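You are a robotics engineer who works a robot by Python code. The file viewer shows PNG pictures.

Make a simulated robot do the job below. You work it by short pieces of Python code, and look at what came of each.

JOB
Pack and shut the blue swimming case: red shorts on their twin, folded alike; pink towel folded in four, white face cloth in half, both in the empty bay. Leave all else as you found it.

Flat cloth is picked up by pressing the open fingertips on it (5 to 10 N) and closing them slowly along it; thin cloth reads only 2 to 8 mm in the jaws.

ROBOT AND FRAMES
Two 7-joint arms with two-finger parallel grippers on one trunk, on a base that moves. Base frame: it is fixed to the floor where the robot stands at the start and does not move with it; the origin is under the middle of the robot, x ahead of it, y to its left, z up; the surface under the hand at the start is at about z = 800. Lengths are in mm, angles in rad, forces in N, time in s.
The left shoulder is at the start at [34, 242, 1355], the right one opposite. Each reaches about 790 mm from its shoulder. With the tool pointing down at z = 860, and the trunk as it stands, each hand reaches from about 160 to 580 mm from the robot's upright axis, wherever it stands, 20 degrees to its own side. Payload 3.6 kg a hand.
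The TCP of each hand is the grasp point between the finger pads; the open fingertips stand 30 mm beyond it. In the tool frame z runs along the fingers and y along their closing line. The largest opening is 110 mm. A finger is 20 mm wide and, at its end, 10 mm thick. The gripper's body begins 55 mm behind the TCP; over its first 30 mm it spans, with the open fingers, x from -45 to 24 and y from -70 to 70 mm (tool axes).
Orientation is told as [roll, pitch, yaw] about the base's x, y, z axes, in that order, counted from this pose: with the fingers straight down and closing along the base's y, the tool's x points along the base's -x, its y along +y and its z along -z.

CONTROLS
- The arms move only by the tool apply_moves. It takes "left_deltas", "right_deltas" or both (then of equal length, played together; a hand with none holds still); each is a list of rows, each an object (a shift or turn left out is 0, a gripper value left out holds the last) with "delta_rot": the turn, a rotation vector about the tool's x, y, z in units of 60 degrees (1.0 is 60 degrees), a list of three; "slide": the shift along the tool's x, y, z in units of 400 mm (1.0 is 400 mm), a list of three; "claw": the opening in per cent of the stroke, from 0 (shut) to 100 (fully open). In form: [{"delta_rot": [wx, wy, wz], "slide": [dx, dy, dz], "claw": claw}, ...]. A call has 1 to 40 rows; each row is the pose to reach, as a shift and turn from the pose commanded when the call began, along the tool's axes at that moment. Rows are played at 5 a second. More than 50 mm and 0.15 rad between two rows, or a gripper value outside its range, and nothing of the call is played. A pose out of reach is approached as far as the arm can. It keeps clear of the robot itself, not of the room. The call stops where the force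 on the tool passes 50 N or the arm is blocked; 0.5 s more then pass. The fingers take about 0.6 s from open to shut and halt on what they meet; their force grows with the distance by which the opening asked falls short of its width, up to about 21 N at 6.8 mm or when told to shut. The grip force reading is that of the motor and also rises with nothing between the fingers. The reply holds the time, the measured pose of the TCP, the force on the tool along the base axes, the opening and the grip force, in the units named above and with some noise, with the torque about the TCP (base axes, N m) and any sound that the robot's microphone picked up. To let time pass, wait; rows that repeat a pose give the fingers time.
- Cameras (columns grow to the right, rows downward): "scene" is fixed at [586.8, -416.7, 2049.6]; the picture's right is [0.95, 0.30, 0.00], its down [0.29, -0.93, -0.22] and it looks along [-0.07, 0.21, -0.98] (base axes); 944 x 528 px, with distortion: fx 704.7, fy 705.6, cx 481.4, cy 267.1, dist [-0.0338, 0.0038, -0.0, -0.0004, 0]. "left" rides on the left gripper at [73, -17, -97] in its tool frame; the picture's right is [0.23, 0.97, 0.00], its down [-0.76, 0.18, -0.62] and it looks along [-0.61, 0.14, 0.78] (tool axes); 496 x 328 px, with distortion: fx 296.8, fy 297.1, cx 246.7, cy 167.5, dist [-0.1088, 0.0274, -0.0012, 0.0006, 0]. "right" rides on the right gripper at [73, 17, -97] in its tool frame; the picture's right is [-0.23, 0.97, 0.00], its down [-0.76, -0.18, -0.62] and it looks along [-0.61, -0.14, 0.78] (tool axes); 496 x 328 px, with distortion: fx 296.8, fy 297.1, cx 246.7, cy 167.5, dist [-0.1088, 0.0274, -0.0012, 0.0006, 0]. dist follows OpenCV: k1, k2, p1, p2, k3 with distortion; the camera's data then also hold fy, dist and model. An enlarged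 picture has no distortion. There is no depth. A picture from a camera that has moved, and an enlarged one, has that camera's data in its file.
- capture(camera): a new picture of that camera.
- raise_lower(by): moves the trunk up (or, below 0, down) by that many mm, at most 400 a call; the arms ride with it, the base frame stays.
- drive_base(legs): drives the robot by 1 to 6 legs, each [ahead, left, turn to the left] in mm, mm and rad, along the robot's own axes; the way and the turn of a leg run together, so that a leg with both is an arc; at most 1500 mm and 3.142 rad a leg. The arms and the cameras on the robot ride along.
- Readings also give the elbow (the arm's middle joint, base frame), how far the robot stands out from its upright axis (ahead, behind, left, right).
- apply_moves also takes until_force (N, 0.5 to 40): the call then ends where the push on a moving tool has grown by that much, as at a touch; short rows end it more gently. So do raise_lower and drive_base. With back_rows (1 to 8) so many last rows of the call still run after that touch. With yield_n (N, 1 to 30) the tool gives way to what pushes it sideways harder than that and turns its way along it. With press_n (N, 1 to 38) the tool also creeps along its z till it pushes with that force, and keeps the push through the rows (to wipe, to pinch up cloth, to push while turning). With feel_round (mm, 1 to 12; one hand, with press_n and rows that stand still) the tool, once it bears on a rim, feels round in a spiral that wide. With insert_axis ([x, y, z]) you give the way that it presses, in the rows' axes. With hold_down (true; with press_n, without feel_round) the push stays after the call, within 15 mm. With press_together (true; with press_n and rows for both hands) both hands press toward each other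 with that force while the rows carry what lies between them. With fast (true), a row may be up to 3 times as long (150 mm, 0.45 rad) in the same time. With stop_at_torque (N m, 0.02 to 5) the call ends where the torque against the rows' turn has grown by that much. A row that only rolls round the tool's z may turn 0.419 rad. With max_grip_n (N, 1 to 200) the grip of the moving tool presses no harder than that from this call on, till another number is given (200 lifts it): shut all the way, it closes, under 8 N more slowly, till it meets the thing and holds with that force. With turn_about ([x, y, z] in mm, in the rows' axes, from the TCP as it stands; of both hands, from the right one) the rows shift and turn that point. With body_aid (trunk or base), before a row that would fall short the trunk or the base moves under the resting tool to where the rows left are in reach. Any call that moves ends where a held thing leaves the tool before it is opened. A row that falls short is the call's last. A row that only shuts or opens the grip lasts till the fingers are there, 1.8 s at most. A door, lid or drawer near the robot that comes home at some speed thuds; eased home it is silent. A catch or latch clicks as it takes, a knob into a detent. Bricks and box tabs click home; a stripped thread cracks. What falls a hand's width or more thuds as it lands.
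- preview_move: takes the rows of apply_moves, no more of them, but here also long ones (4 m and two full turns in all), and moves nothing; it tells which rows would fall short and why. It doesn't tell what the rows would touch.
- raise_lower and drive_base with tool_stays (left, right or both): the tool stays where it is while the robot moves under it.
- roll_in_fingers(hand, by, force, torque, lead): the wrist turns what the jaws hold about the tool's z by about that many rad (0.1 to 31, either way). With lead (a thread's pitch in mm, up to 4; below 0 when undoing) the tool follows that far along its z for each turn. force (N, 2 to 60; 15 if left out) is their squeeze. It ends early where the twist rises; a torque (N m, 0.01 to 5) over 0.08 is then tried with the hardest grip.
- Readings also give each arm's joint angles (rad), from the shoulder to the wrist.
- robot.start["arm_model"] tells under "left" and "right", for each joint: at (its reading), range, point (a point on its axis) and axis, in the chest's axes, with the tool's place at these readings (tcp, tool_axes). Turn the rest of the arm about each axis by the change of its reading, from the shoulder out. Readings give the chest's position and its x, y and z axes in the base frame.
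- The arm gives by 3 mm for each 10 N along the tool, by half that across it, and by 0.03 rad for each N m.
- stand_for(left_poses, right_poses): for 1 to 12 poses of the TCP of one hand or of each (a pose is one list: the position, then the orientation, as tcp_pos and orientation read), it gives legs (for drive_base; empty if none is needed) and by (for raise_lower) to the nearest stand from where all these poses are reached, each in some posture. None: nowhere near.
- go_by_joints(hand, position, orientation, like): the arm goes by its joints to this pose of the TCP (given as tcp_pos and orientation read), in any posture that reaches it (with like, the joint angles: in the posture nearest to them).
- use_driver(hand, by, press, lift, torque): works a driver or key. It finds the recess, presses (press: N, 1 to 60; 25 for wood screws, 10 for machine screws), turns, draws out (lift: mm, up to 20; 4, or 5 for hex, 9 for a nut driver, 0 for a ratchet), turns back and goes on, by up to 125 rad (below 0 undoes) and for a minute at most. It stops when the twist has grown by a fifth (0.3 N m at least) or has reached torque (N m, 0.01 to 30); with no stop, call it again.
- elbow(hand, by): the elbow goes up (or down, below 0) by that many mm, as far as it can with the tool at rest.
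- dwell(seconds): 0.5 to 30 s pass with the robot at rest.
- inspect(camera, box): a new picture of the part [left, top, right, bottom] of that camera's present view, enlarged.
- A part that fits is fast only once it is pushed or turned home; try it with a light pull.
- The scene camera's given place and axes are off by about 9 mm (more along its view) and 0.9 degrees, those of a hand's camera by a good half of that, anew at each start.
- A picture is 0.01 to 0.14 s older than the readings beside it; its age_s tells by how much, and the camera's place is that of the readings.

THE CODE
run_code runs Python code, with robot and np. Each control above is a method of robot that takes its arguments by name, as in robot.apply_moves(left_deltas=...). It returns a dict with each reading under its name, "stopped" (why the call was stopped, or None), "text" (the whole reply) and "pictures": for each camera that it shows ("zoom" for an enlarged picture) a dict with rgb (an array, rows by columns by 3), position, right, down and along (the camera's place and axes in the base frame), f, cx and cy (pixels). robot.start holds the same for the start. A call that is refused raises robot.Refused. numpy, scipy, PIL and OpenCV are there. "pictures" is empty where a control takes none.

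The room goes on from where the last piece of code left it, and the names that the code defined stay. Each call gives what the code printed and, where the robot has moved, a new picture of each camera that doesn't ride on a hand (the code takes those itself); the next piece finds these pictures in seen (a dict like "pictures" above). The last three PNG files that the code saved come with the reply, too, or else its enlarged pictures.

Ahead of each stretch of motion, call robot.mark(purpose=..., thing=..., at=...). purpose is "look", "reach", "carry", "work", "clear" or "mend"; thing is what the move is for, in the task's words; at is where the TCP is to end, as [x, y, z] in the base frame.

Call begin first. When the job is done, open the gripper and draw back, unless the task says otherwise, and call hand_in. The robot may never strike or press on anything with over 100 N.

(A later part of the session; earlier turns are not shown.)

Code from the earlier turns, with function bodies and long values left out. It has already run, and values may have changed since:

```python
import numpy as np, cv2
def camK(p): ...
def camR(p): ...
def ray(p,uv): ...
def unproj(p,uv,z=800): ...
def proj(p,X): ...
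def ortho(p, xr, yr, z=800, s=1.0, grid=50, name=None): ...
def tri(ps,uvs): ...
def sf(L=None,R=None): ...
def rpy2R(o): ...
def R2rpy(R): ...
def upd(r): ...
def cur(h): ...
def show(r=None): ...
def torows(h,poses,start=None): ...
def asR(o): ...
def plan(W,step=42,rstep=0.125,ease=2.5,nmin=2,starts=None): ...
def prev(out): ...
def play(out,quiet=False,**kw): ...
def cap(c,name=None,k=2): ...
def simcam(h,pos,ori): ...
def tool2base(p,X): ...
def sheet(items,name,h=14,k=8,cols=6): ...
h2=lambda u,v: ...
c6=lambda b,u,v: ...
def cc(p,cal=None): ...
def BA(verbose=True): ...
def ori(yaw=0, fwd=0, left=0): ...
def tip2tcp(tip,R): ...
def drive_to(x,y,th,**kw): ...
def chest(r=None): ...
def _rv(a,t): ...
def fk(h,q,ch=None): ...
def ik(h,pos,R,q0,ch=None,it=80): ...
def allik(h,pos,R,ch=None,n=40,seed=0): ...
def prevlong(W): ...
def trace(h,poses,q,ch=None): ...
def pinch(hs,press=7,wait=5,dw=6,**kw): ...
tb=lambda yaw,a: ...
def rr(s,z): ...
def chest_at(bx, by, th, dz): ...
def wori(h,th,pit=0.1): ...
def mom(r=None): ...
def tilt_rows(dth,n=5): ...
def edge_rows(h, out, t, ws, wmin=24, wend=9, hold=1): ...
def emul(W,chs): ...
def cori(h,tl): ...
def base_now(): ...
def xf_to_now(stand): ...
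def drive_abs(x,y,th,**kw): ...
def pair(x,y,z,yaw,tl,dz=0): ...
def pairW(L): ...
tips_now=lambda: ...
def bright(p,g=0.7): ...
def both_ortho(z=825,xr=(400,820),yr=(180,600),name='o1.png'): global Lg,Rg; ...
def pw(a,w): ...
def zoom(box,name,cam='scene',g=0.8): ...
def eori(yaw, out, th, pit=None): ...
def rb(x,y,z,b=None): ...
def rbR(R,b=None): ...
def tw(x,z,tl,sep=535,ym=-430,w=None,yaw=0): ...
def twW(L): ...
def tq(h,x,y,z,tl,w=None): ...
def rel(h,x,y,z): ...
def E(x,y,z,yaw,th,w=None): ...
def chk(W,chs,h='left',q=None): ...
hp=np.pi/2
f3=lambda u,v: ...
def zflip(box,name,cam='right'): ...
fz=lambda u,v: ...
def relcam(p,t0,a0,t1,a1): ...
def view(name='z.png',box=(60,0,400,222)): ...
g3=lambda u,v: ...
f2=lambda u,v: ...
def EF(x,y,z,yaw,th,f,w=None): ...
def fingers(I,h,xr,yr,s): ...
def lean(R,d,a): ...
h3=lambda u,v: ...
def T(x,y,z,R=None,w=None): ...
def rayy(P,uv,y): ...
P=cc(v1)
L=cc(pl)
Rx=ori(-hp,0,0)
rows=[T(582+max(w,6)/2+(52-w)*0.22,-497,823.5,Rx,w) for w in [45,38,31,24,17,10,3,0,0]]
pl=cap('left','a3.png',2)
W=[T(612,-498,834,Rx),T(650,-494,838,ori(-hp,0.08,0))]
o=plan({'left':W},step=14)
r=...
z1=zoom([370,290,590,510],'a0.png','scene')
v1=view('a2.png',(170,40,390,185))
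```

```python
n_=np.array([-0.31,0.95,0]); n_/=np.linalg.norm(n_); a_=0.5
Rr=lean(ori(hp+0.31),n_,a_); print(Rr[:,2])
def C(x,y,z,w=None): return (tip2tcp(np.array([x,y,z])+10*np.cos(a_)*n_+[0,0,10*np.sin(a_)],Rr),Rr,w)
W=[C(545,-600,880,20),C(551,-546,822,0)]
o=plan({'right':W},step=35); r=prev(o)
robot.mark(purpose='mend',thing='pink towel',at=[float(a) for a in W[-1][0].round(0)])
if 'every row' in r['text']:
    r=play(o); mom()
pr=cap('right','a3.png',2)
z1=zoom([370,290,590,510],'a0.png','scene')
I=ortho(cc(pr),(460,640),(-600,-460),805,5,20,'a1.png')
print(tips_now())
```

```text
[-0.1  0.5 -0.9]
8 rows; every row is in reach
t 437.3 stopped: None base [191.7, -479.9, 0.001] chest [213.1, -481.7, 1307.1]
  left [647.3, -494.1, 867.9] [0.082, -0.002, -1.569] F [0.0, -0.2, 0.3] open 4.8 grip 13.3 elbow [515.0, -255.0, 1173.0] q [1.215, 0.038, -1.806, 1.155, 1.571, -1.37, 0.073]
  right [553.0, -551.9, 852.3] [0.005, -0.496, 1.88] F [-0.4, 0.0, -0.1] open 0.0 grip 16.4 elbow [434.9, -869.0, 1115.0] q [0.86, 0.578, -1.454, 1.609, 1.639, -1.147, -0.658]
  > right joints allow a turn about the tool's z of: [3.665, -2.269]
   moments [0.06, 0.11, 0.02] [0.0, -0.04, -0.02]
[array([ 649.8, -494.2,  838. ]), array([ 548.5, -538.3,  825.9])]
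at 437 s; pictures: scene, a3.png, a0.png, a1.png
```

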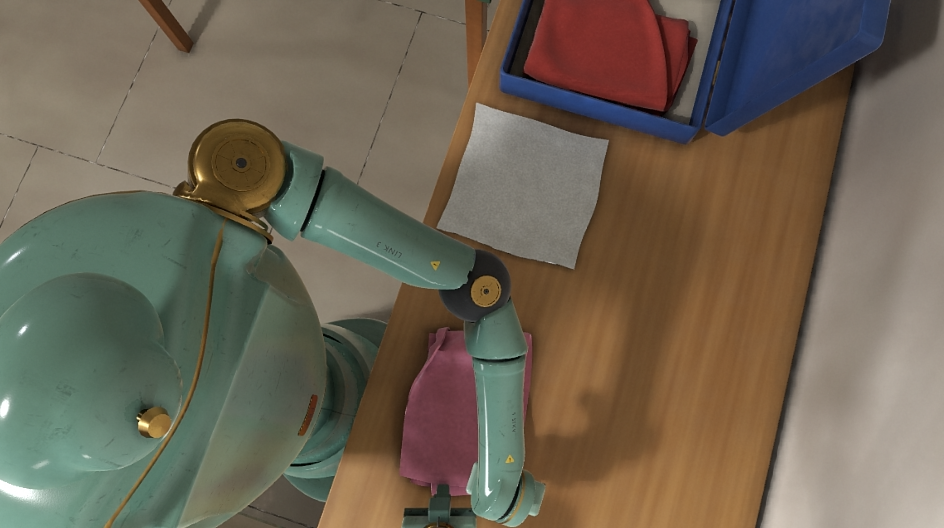

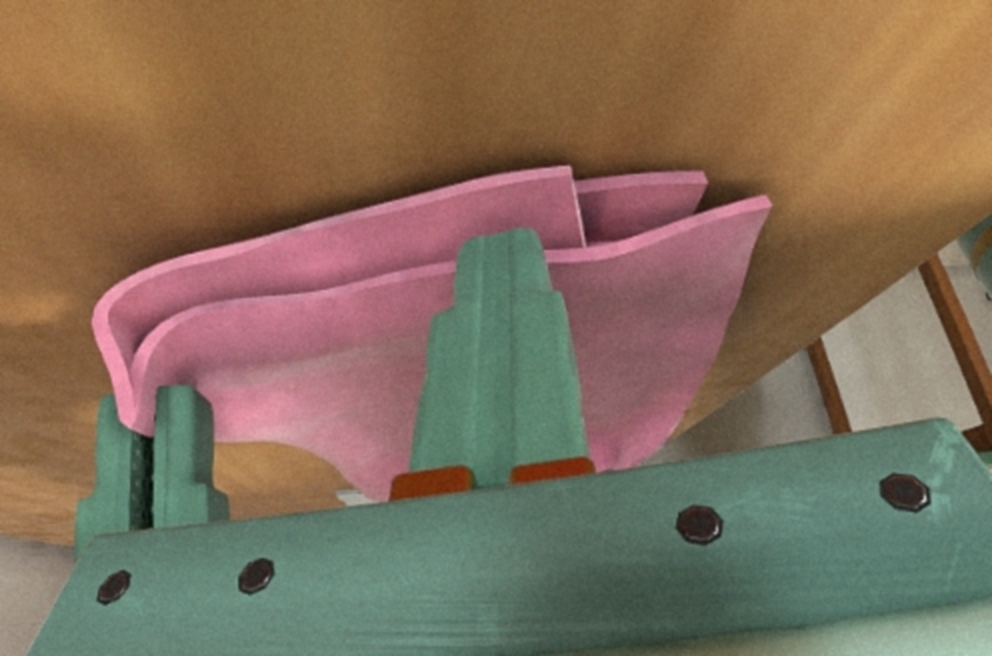

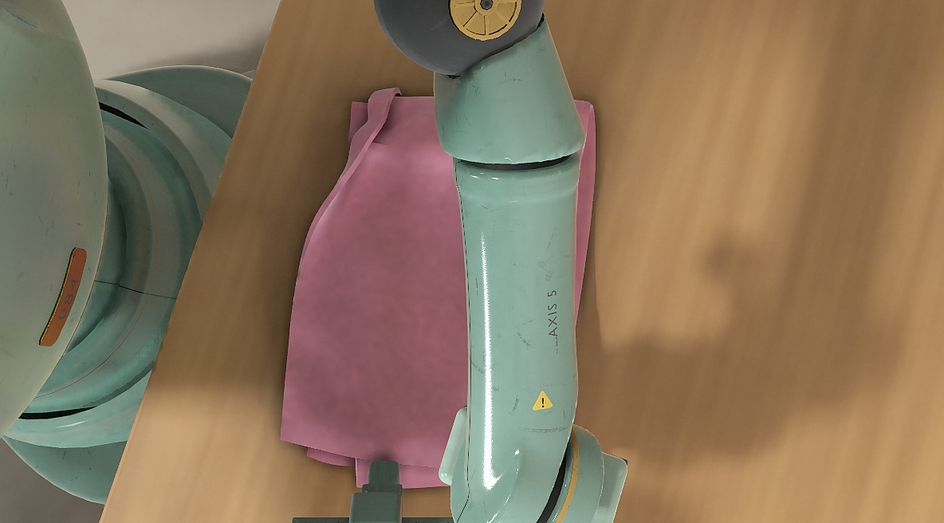

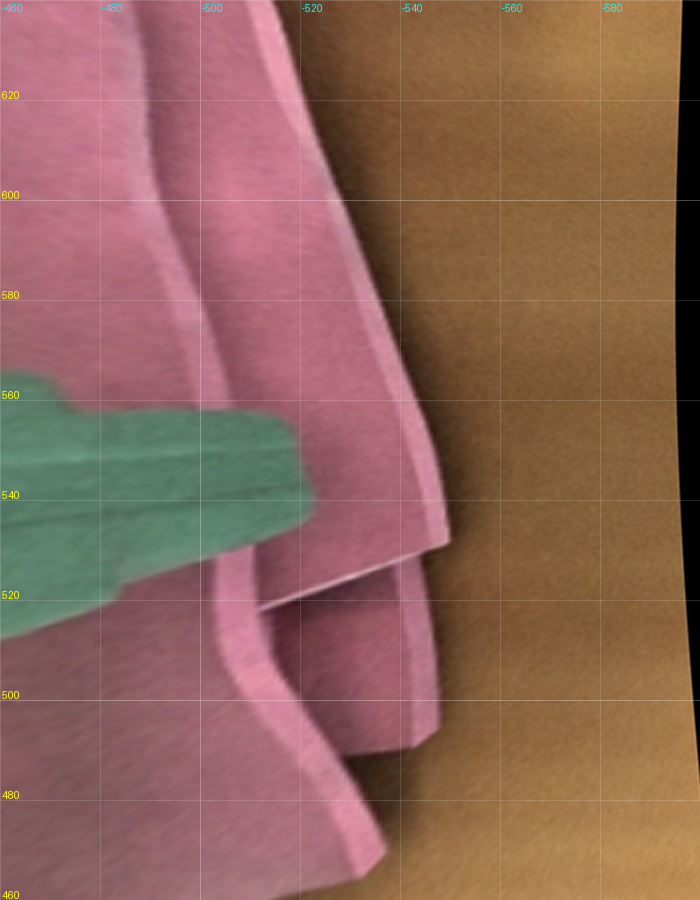

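```python
robot.mark(purpose='mend',thing='pink towel',at=[520,-554,838])
rows=[C(547.5,-544.5,z) for z in [816,812,809,807,805,803.5,802]]
r=play({'right':rows},until_force=2.5); mom()
print(tips_now())
pr=cap('right','a3.png',2)
```

```text
t 439.1 stopped: stopped in row 6 (right hand): the force on the tool changed by as much as was asked; the commanded pose now lies on the row's line, as far along as the tool got base [191.7, -479.9, 0.001] chest [213.0, -481.6, 1307.1]
  left [647.2, -494.0, 867.8] [0.082, -0.002, -1.569] F [0.0, -0.2, 0.3] open 4.8 grip 13.6 elbow [515.0, -255.0, 1173.0] q [1.215, 0.038, -1.806, 1.155, 1.571, -1.37, 0.073]
  right [549.5, -548.9, 838.9] [0.004, -0.496, 1.88] F [-0.4, -0.1, 1.8] open 0.0 grip 17.3 elbow [432.0, -862.9, 1109.0] q [0.836, 0.559, -1.456, 1.576, 1.618, -1.124, -0.682]
  > right joints allow a turn about the tool's z of: [3.665, -2.269]
  > stopped in row 6 (right hand): the force on the tool changed by as much as was asked; the commanded pose now lies on the row's line, as far along as the tool got
   moments [0.06, 0.1, 0.02] [0.04, 0.01, 0.0]
[array([ 649.7, -494.1,  837.9]), array([ 545. , -535.3,  812.5])]
at 439 s; pictures: scene, a3.png
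```

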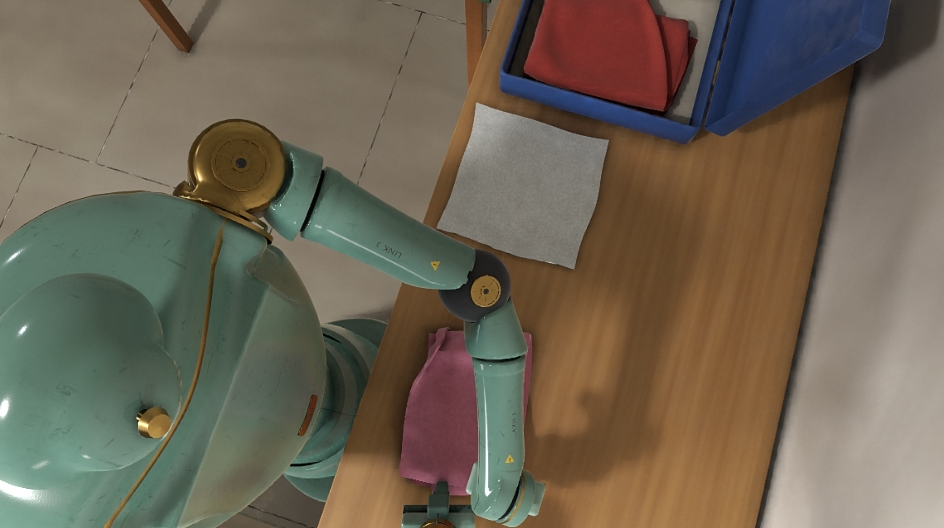

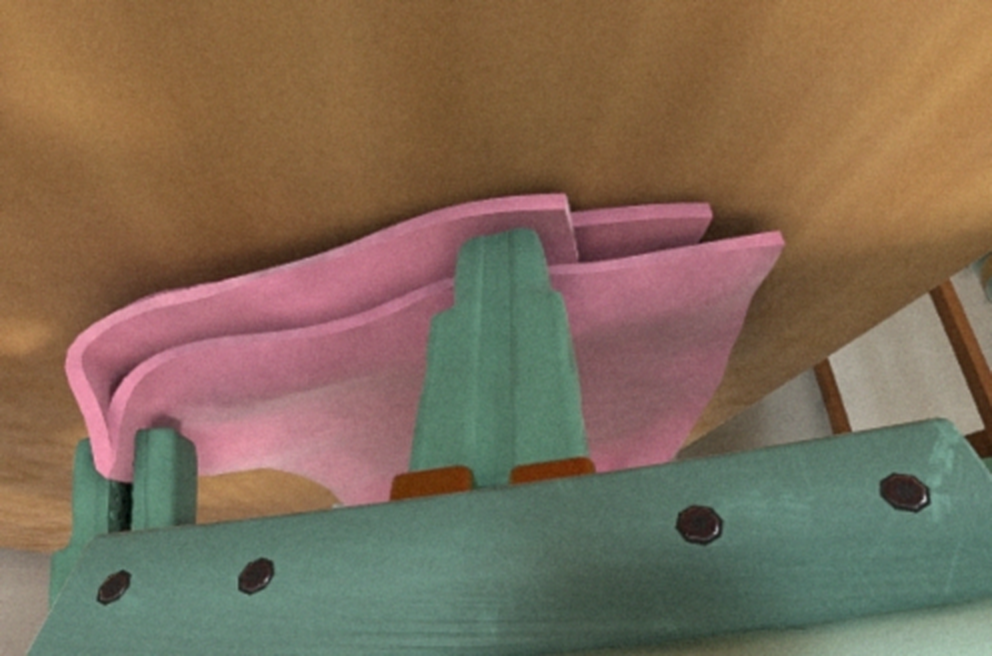

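```python
p,R=cur('right')
rows=[(p+np.array([-30*s,-7*s,-0.6]),R,None) for s in [0.08,0.25,0.45,0.65,0.85,1]]
r=play({'right':rows}); mom()
pr=cap('right','a3.png',2)
z1=zoom([370,290,590,510],'a0.png','scene')
I=ortho(cc(z1),(400,700),(-570,-220),812,3,50,'a1.png')
print(tips_now())
```

```text
t 440.9 stopped: None base [191.7, -479.9, 0.001] chest [213.1, -481.7, 1307.1]
  left [647.2, -494.0, 867.9] [0.08, -0.002, -1.569] F [-0.5, -0.4, 0.1] open 4.8 grip 13.6 elbow [515.0, -255.0, 1173.0] q [1.215, 0.04, -1.806, 1.154, 1.573, -1.37, 0.072]
  right [519.7, -556.5, 837.5] [0.002, -0.504, 1.88] F [0.4, -0.1, 0.8] open 0.0 grip 16.6 elbow [417.2, -881.1, 1107.0] q [0.792, 0.621, -1.468, 1.686, 1.545, -1.089, -0.632]
  > right joints allow a turn about the tool's z of: [3.491, -2.269]
   moments [0.05, 0.12, 0.02] [0.0, -0.03, -0.01]
[array([ 649.6, -494.1,  838. ]), array([ 515.2, -542.7,  811.2])]
at 441 s; pictures: scene, a3.png, a0.png, a1.png
```

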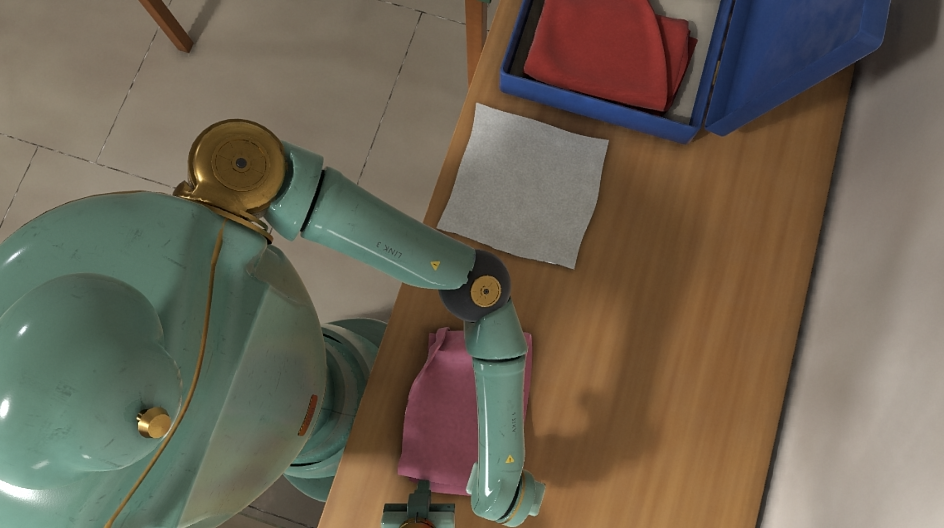

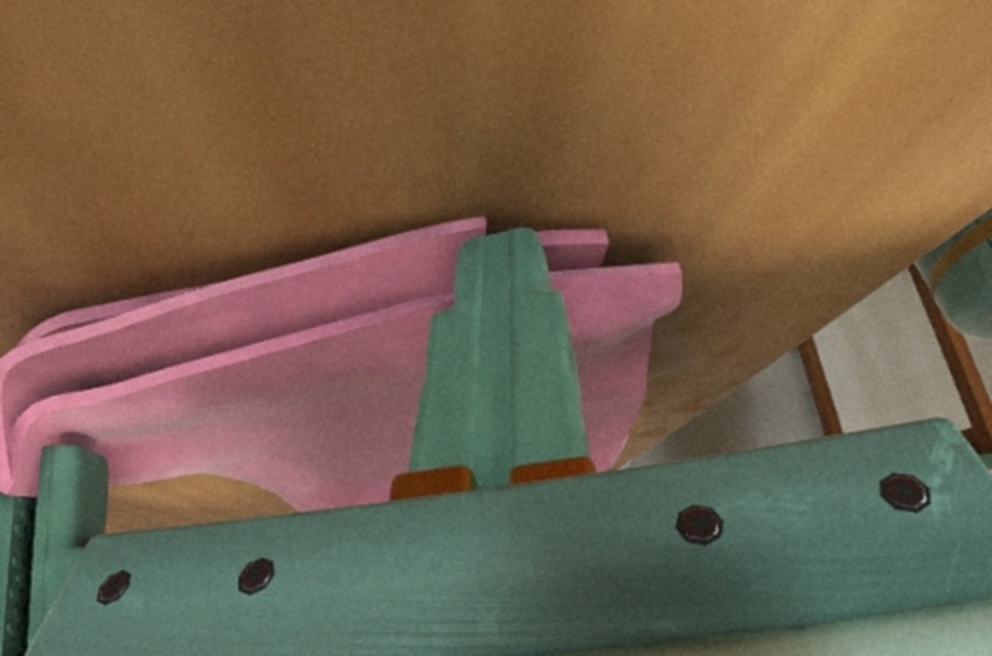

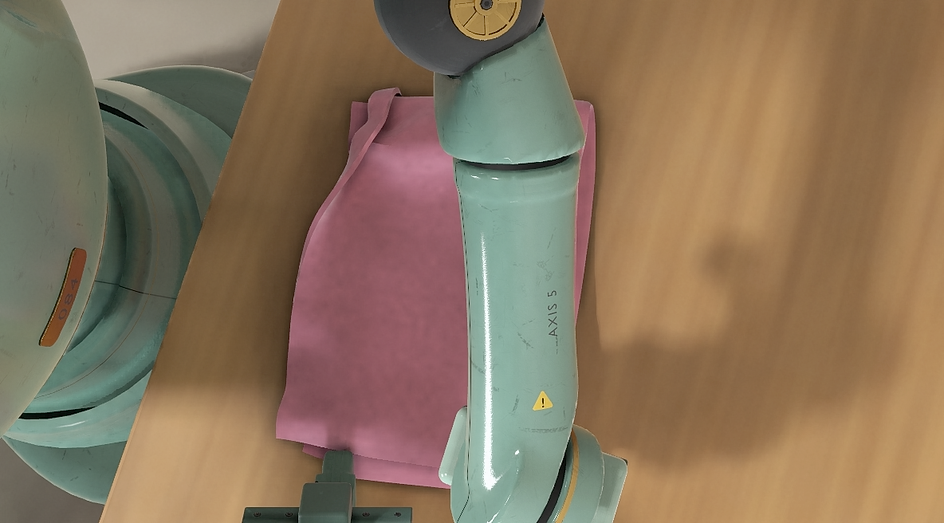

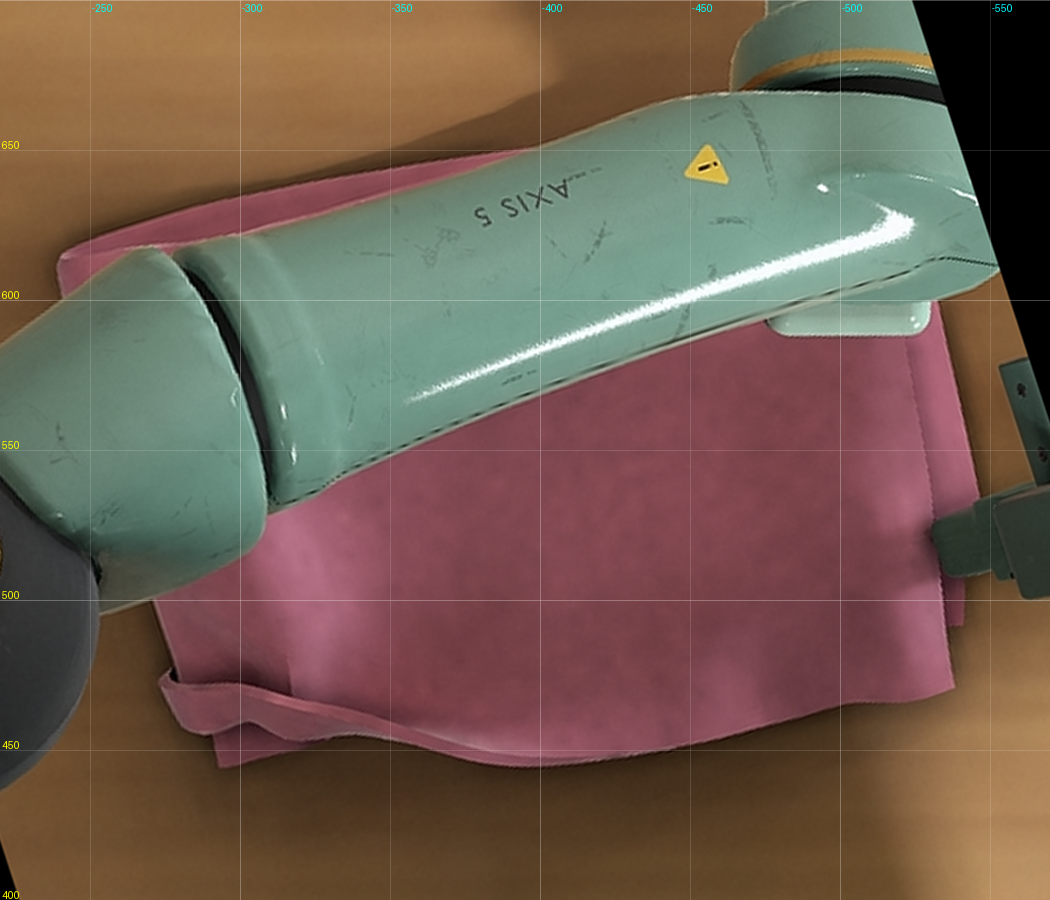

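```python
robot.mark(purpose='mend',thing='pink towel',at=[515,-552,838])
o=plan({'right':[C(521,-552,815),C(533,-545,815)]},step=12)
r=play(o,quiet=True)
r=play({'right':[C(534,-544,z) for z in [811,808.5,807,805.5,804,802.5,801]]},until_force=5); mom()
print(tips_now())
pr=cap('right','a3.png',2)
```

```text
t 443.8 stopped: stopped in row 6 (right hand): the force on the tool changed by as much as was asked; the commanded pose now lies on the row's line, as far along as the tool got base [191.7, -479.9, 0.001] chest [212.7, -481.7, 1307.1]
  left [646.9, -493.9, 867.9] [0.082, -0.002, -1.569] F [0.1, -0.3, 0.4] open 4.8 grip 13.6 elbow [515.0, -255.0, 1173.0] q [1.215, 0.038, -1.806, 1.155, 1.571, -1.37, 0.073]
  right [535.5, -548.8, 838.2] [0.003, -0.498, 1.88] F [-1.1, -0.6, 2.9] open 0.0 grip 16.4 elbow [426.1, -868.9, 1107.1] q [0.815, 0.578, -1.461, 1.625, 1.578, -1.112, -0.648]
  > right joints allow a turn about the tool's z of: [3.665, -2.269]
  > stopped in row 6 (right hand): the force on the tool changed by as much as was asked; the commanded pose now lies on the row's line, as far along as the tool got
   moments [0.07, 0.11, 0.02] [0.09, -0.03, -0.03]
[array([ 649.4, -494. ,  838. ]), array([ 531.1, -535.2,  811.8])]
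at 444 s; pictures: scene, a3.png
```

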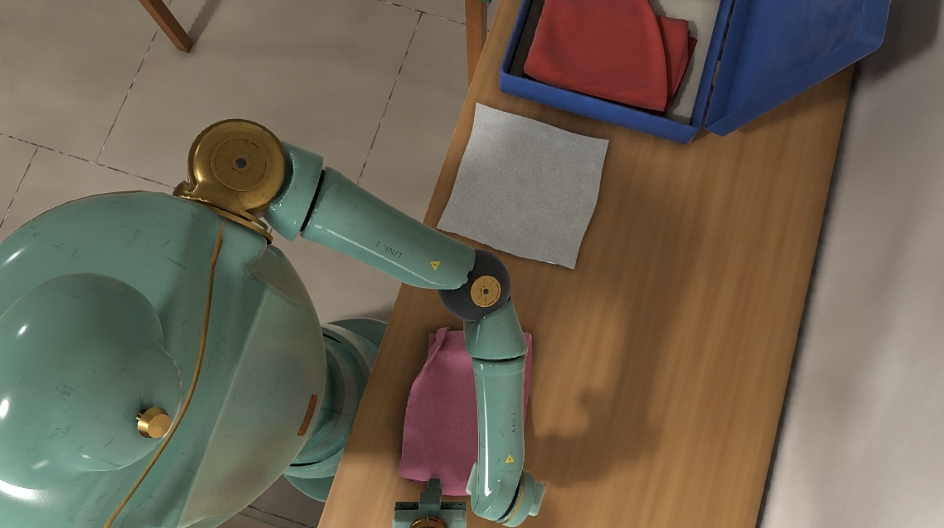

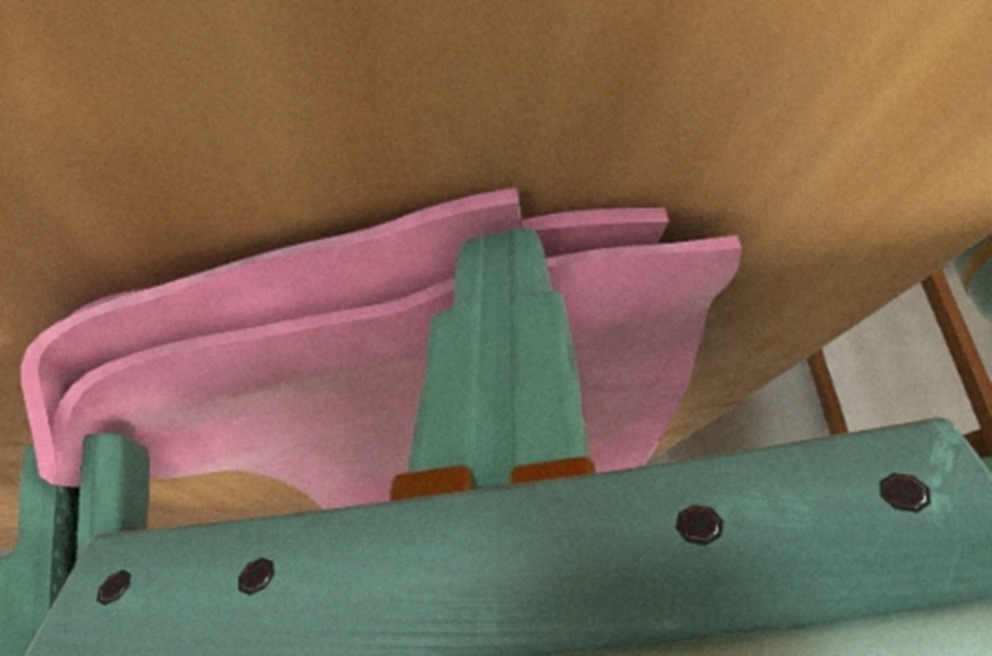

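```python
Z=zoom([170,60,400,212],'a3.png','right')
P=cc(pr); p,R=cur('right')
for sx in [10,-10]:
    q=p+R@[sx,0,30]; print(q.round(1),(proj(P,q[None])*2).round(0))
for n,uv,z in [('L3 corner bottom',(517,188),806),('L3 corner bottom',(517,188),808),('L3 corner top',(518,201),810),('L1 corner bottom',(666,208),802),('L1 edge bottom',(560,211),802),('L4 corner bottom',(737,237),803),('L4 edge',(556,256),812),('L4 edge',(430,290),816),('L3 edge',(400,216),807),('L3 edge',(300,245),808)]:
    print(n,unproj(P,[h2(*uv)],z).round(1))
z1=zoom([400,450,500,506],'a0.png','scene')
I=ortho(cc(z1),(460,600),(-580,-500),808,6,10,'a1.png')
```

```text
[ 533.7 -543.5  807.1] [[499. 227.]]
[ 528.4 -526.8  816.6] [[516. 294.]]
L3 corner bottom [[ 531.2 -556.9  806. ]]
L3 corner bottom [[ 531.8 -559.5  808. ]]
L3 corner top [[ 531.6 -557.5  810. ]]
L1 corner bottom [[ 489.8 -543.   802. ]]
L1 edge bottom [[ 517.8 -542.5  802. ]]
L4 corner bottom [[ 463.3 -530.2  803. ]]
L4 edge [[ 519.3 -537.5  812. ]]
L4 edge [[ 550.7 -530.   816. ]]
L3 edge [[ 557.2 -549.1  807. ]]
L3 edge [[ 581.  -540.3  808. ]]
at 444 s; pictures: a3.png, a0.png, a1.png
```

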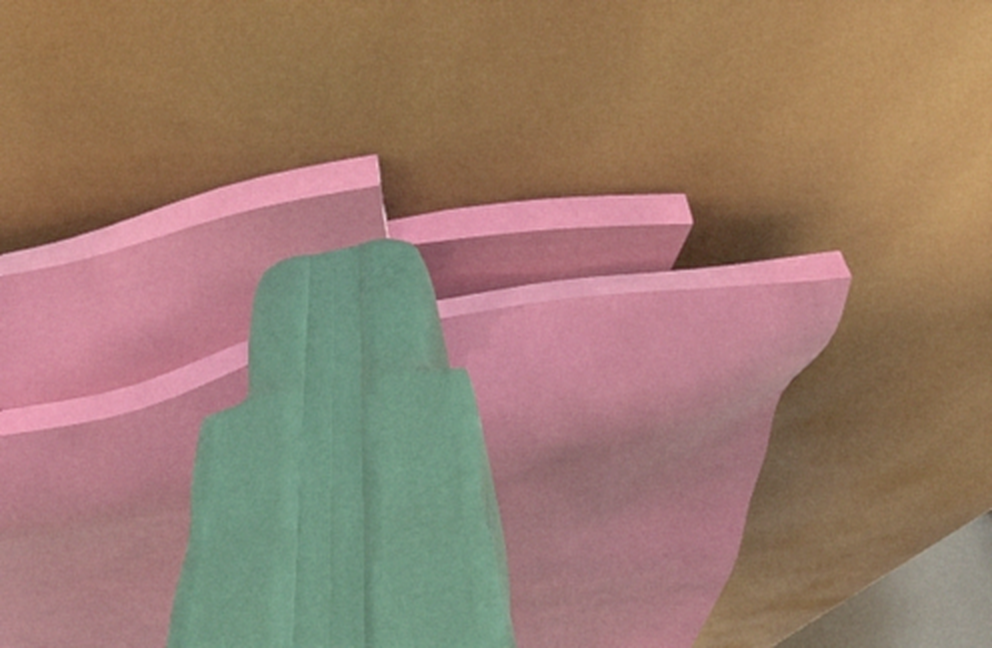

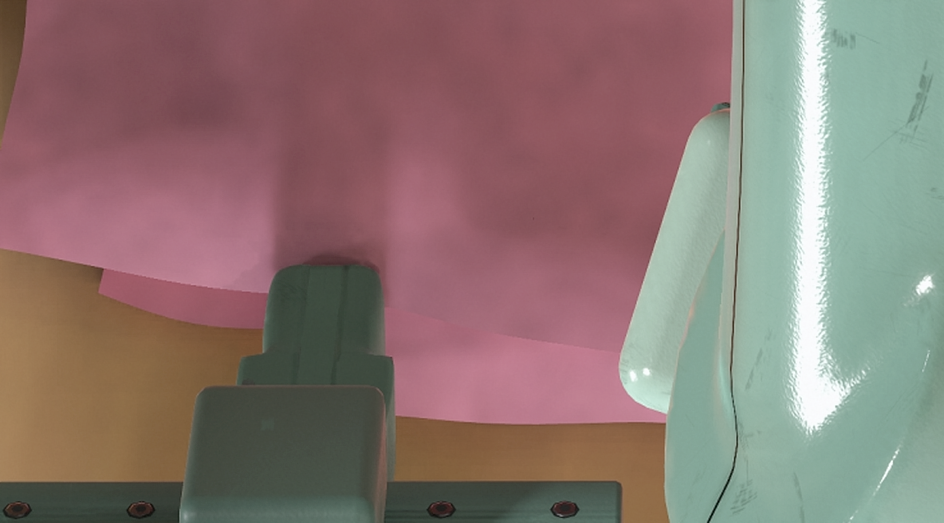

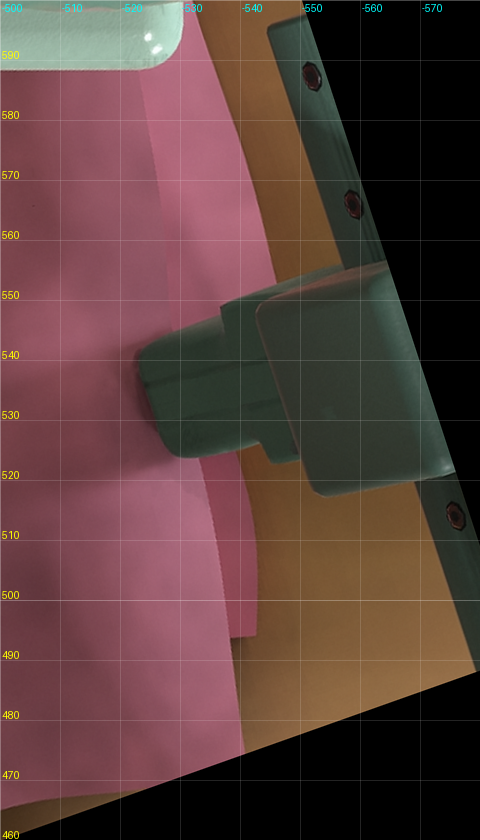

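```python
robot.mark(purpose='mend',thing='pink towel',at=[520,-558,836])
r=play({'right':[C(535,-546,812),C(539,-548,814),C(542,-549,812)]},quiet=True)
r=play({'right':[C(542.5,-549,z) for z in [809,807,805.5,804,802.5,801,799.5]]},until_force=6); mom()
print(tips_now())
Z=zoom([170,60,400,212],'a3.png','right')
```

```text
t 446.6 stopped: stopped in row 6 (right hand): the force on the tool changed by as much as was asked; the commanded pose now lies on the row's line, as far along as the tool got base [191.7, -479.9, 0.001] chest [212.9, -481.6, 1307.1]
  left [646.9, -493.9, 867.9] [0.082, -0.002, -1.569] F [0.0, -0.3, 0.1] open 4.8 grip 13.7 elbow [515.0, -255.0, 1173.0] q [1.215, 0.038, -1.806, 1.155, 1.571, -1.37, 0.073]
  right [543.7, -554.4, 837.6] [0.001, -0.506, 1.88] F [-0.2, 0.4, 1.9] open 0.0 grip 16.4 elbow [426.0, -870.0, 1108.0] q [0.819, 0.581, -1.449, 1.595, 1.614, -1.112, -0.698]
  > right joints allow a turn about the tool's z of: [3.665, -2.269]
  > stopped in row 6 (right hand): the force on the tool changed by as much as was asked; the commanded pose now lies on the row's line, as far along as the tool got
   moments [0.06, 0.09, 0.02] [0.04, -0.09, -0.04]
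[array([ 649.4, -494. ,  838. ]), array([ 539.2, -540.6,  811.4])]
at 447 s; pictures: scene, a3.png
```

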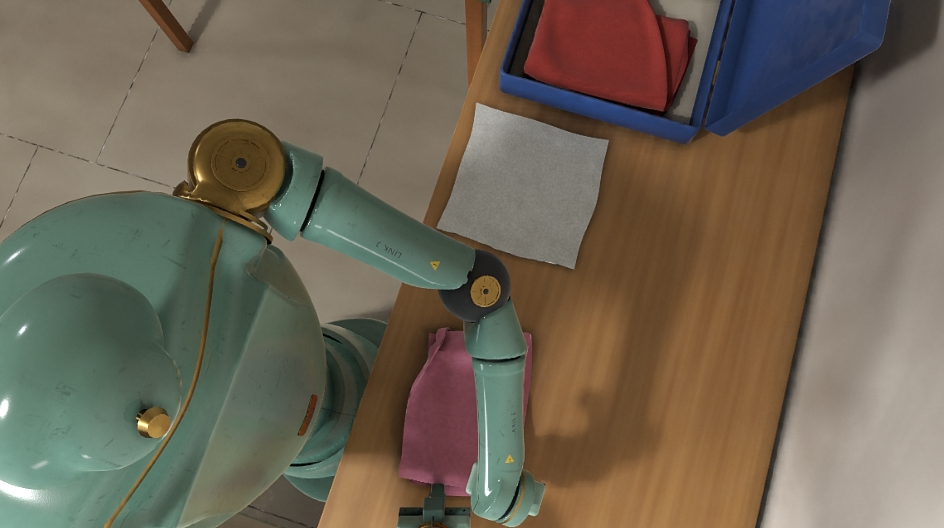

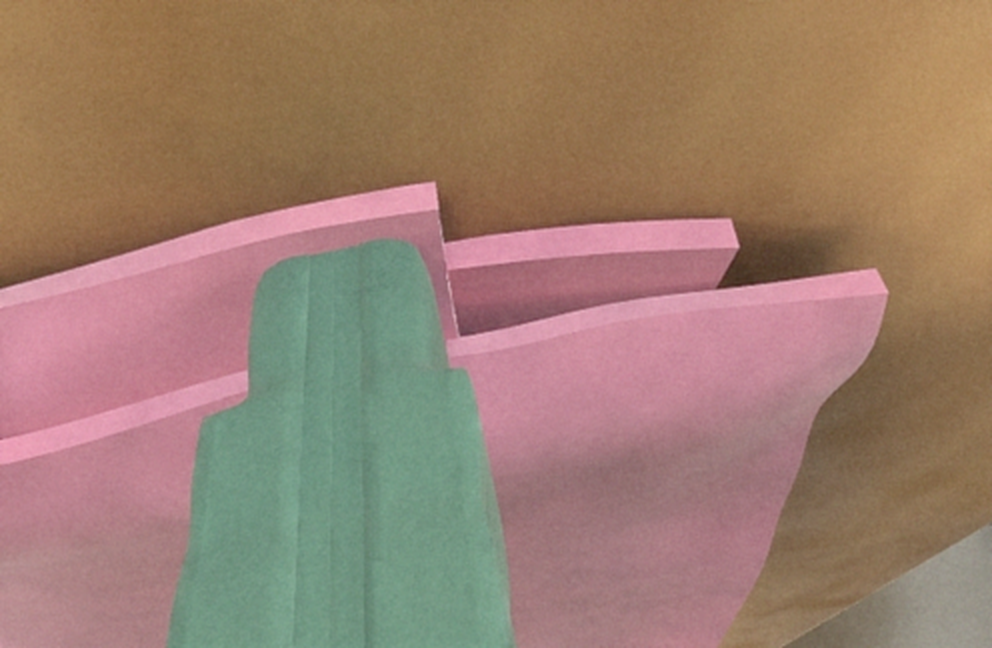

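```python
r=play(plan({'left':[T(644,-496,826,ori(-hp,0.0,-0.05))]},step=8),quiet=True)
p,R=cur('right')
rows=[(p+np.array([-27*s,-6*s,0]),R,None) for s in [0,0,0,0.08,0.2,0.35,0.5,0.65,0.8,0.92,1]]
r=play({'right':rows},press_n=6); mom()
print(tips_now())
pr=cap('right','a3.png',2)
z1=zoom([370,290,590,510],'a0.png','scene')
I=ortho(cc(z1),(400,700),(-570,-220),812,3,50,'a1.png')
```

```text
t 450.2 stopped: None base [191.7, -479.9, 0.001] chest [213.1, -481.5, 1307.1]
  left [643.9, -494.5, 856.1] [-0.004, -0.058, -1.567] F [-1.7, -1.0, 0.7] open 5.0 grip 13.8 elbow [509.1, -254.8, 1162.0] q [1.171, 0.04, -1.758, 1.075, 1.646, -1.344, -0.059]
  right [518.5, -559.1, 836.0] [-0.005, -0.508, 1.88] F [3.6, 2.2, 5.7] open 0.0 grip 16.5 elbow [413.0, -883.1, 1106.1] q [0.78, 0.632, -1.461, 1.691, 1.536, -1.08, -0.642]
  > right joints allow a turn about the tool's z of: [3.665, -2.269]
   moments [0.02, 0.15, -0.01] [0.08, -0.18, -0.05]
[array([ 643.8, -496.2,  826.2]), array([ 514.2, -545.2,  809.8])]
at 450 s; pictures: scene, a3.png, a0.png, a1.png
```

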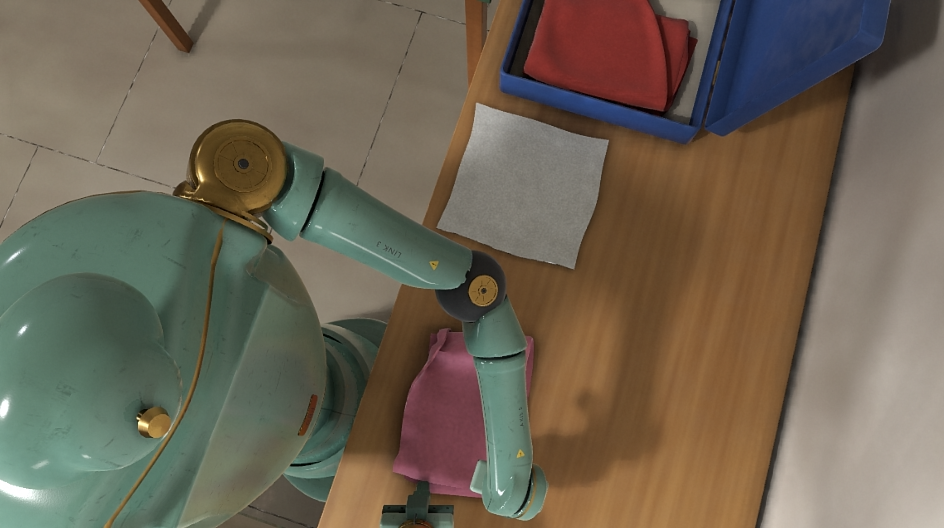

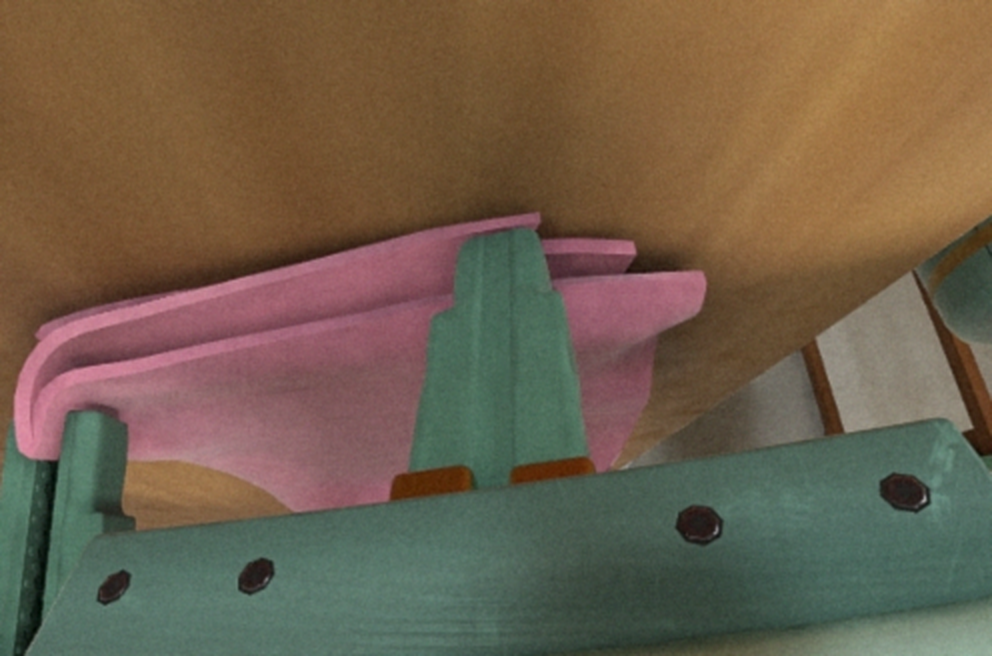

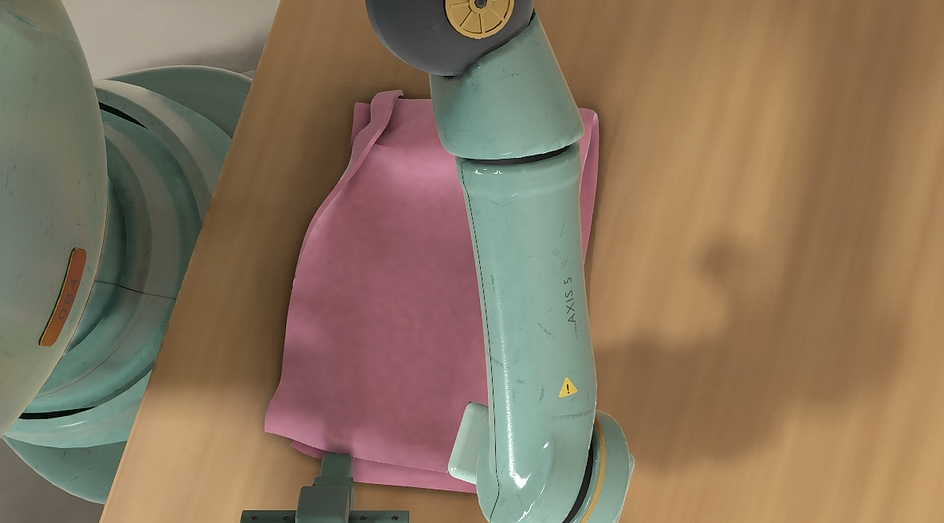

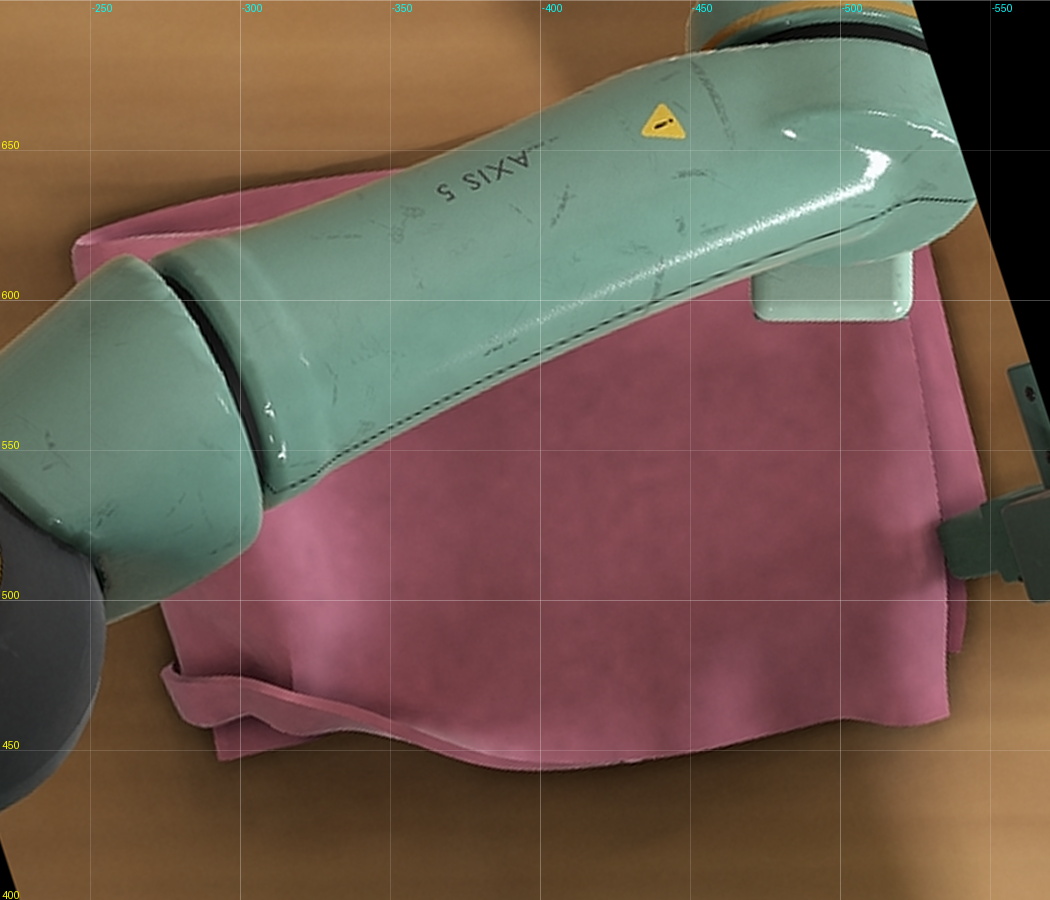

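```python
def N(xn,zn,w,a,y=-497,wmin=5):
    # near pad face tip at xn,zn ; far finger higher by tilt a
    R=ori(-hp,a,0); we=max(w,wmin)
    return (tip2tcp([xn+we/2*np.cos(a),y,zn+we/2*np.sin(a)],R),R,w)
rows=[N(637,826,13,0.02),N(630,826,21,0.04),N(622,825,30,0.07),N(613,823.5,39,0.10),N(605,822,48,0.13),N(604,819,49,0.16),N(604,816.8,49,0.17)]
robot.mark(purpose='mend',thing='pink towel',at=[float(a) for a in rows[-1][0].round(0)])
r=prev({'left':rows})
if 'every row' in r['text']:
    r=play({'left':rows}); mom()
print(tips_now())
Z=zoom([0,90,240,249],'a2.png','right')
pl=cap('left','a3.png',2)
```

```text
7 rows; every row is in reach
t 451.7 stopped: None base [191.7, -479.9, 0.001] chest [212.9, -481.5, 1307.2]
  left [623.5, -497.0, 850.8] [0.169, 0.009, -1.574] F [1.2, -0.2, 1.7] open 47.9 grip 0.1 elbow [511.0, -249.9, 1164.0] q [1.187, 0.052, -1.871, 1.272, 1.4, -1.342, 0.241]
  right [517.5, -559.4, 836.0] [-0.002, -0.508, 1.88] F [1.6, 0.8, 6.3] open 0.0 grip 16.8 elbow [413.1, -884.1, 1106.1] q [0.78, 0.632, -1.463, 1.691, 1.539, -1.082, -0.644]
  > left joints allow a turn about the tool's z of: [3.142, -2.793]
   moments [0.06, 0.09, 0.01] [0.03, -0.08, -0.01]
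[array([ 628.5, -496.8,  821.2]), array([ 513.1, -545.5,  809.8])]
at 452 s; pictures: scene, a2.png, a3.png
```

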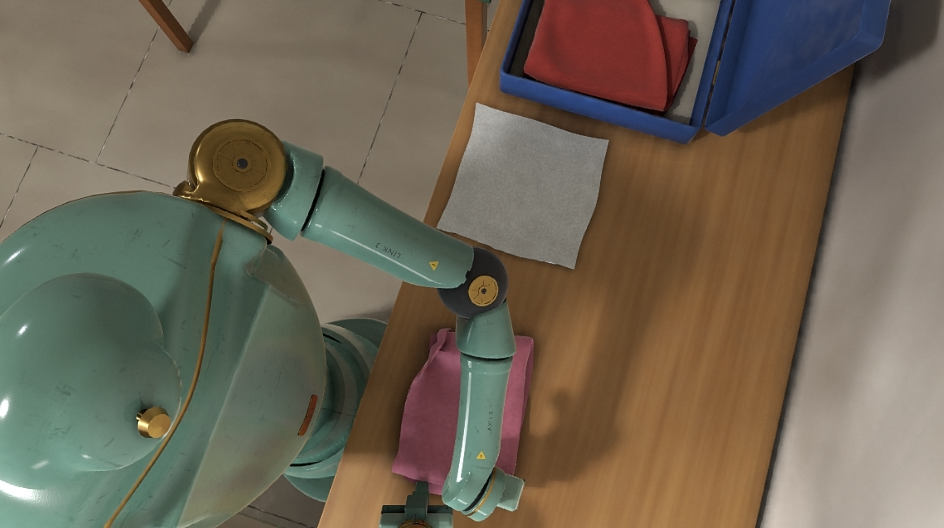

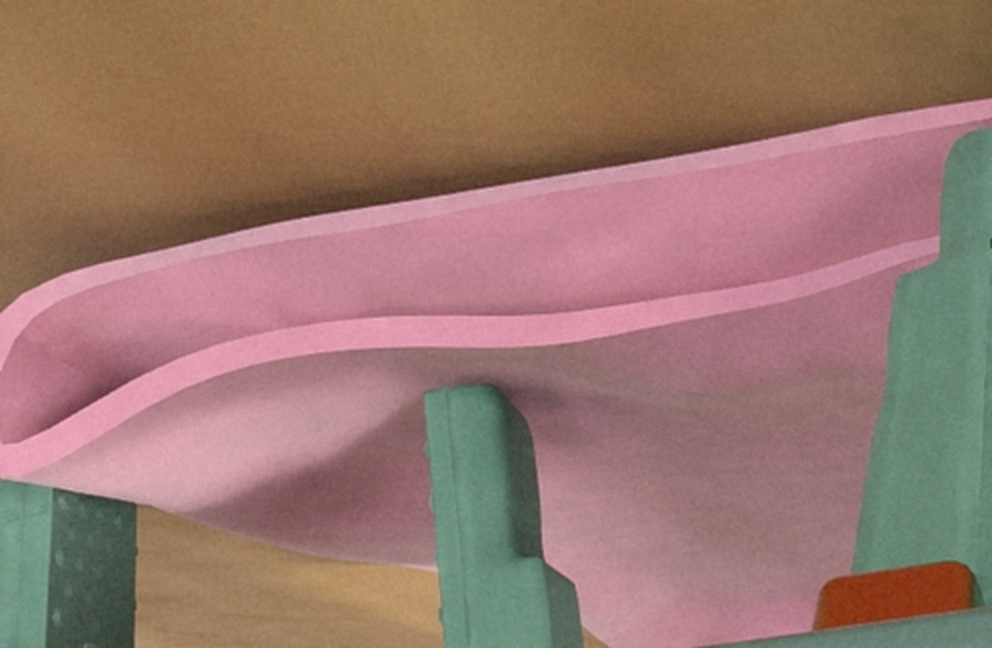

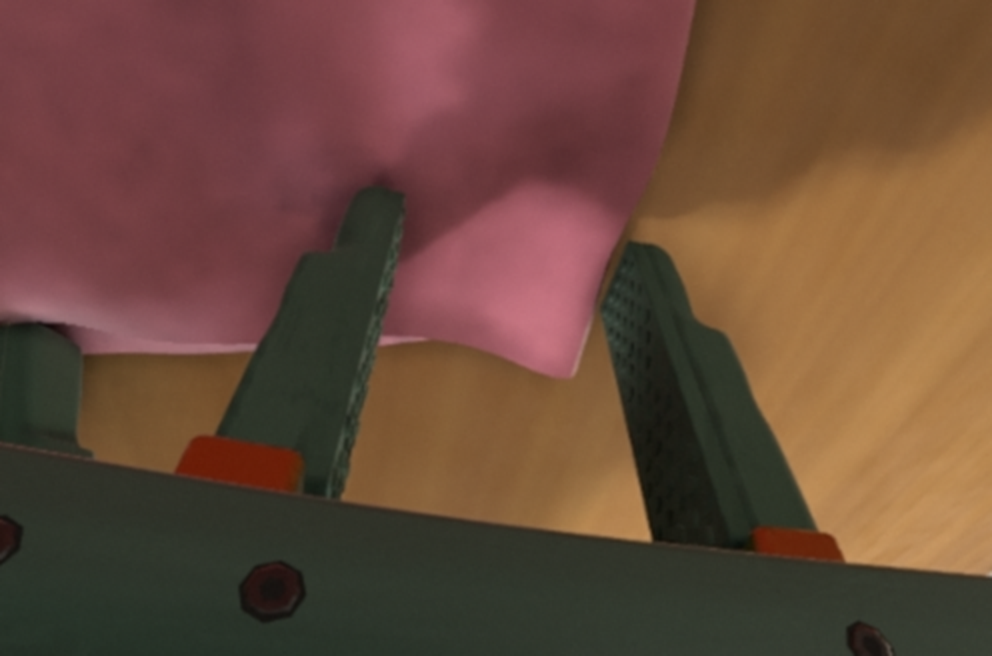

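```python
rows=[N(604,816.0,w,min(0.28,7.0/max(w,10))) for w in [46,41,36,31,26,21,16]]+[N(604,817,10,0.28),N(604,818,4,0.26),N(604,819,0,0.24),N(604,820,0,0.22)]
r=prev({'left':rows})
if 'every row' in r['text']:
    r=play({'left':rows}); mom()
print(tips_now())
Z=zoom([0,90,240,249],'a2.png','right')
pl=cap('left','a3.png',2)
```

```text
11 rows; every row is in reach
t 454.2 stopped: None base [191.7, -479.9, 0.001] chest [212.9, -481.5, 1307.2]
  left [600.1, -496.9, 850.2] [0.229, -0.002, -1.576] F [2.0, -0.4, 3.2] open 4.0 grip 20.7 elbow [508.8, -240.1, 1160.9] q [1.18, 0.086, -1.906, 1.41, 1.283, -1.363, 0.398]
  right [517.4, -559.4, 835.9] [-0.002, -0.508, 1.88] F [1.2, 0.8, 6.5] open 0.0 grip 16.8 elbow [413.1, -884.1, 1106.1] q [0.78, 0.632, -1.463, 1.691, 1.539, -1.082, -0.644]
  > left joints allow a turn about the tool's z of: [3.491, -3.142]
   moments [0.06, -0.02, 0.0] [0.04, -0.09, -0.01]
[array([ 606.9, -497. ,  821. ]), array([ 513. , -545.5,  809.7])]
at 454 s; pictures: scene, a2.png, a3.png
```

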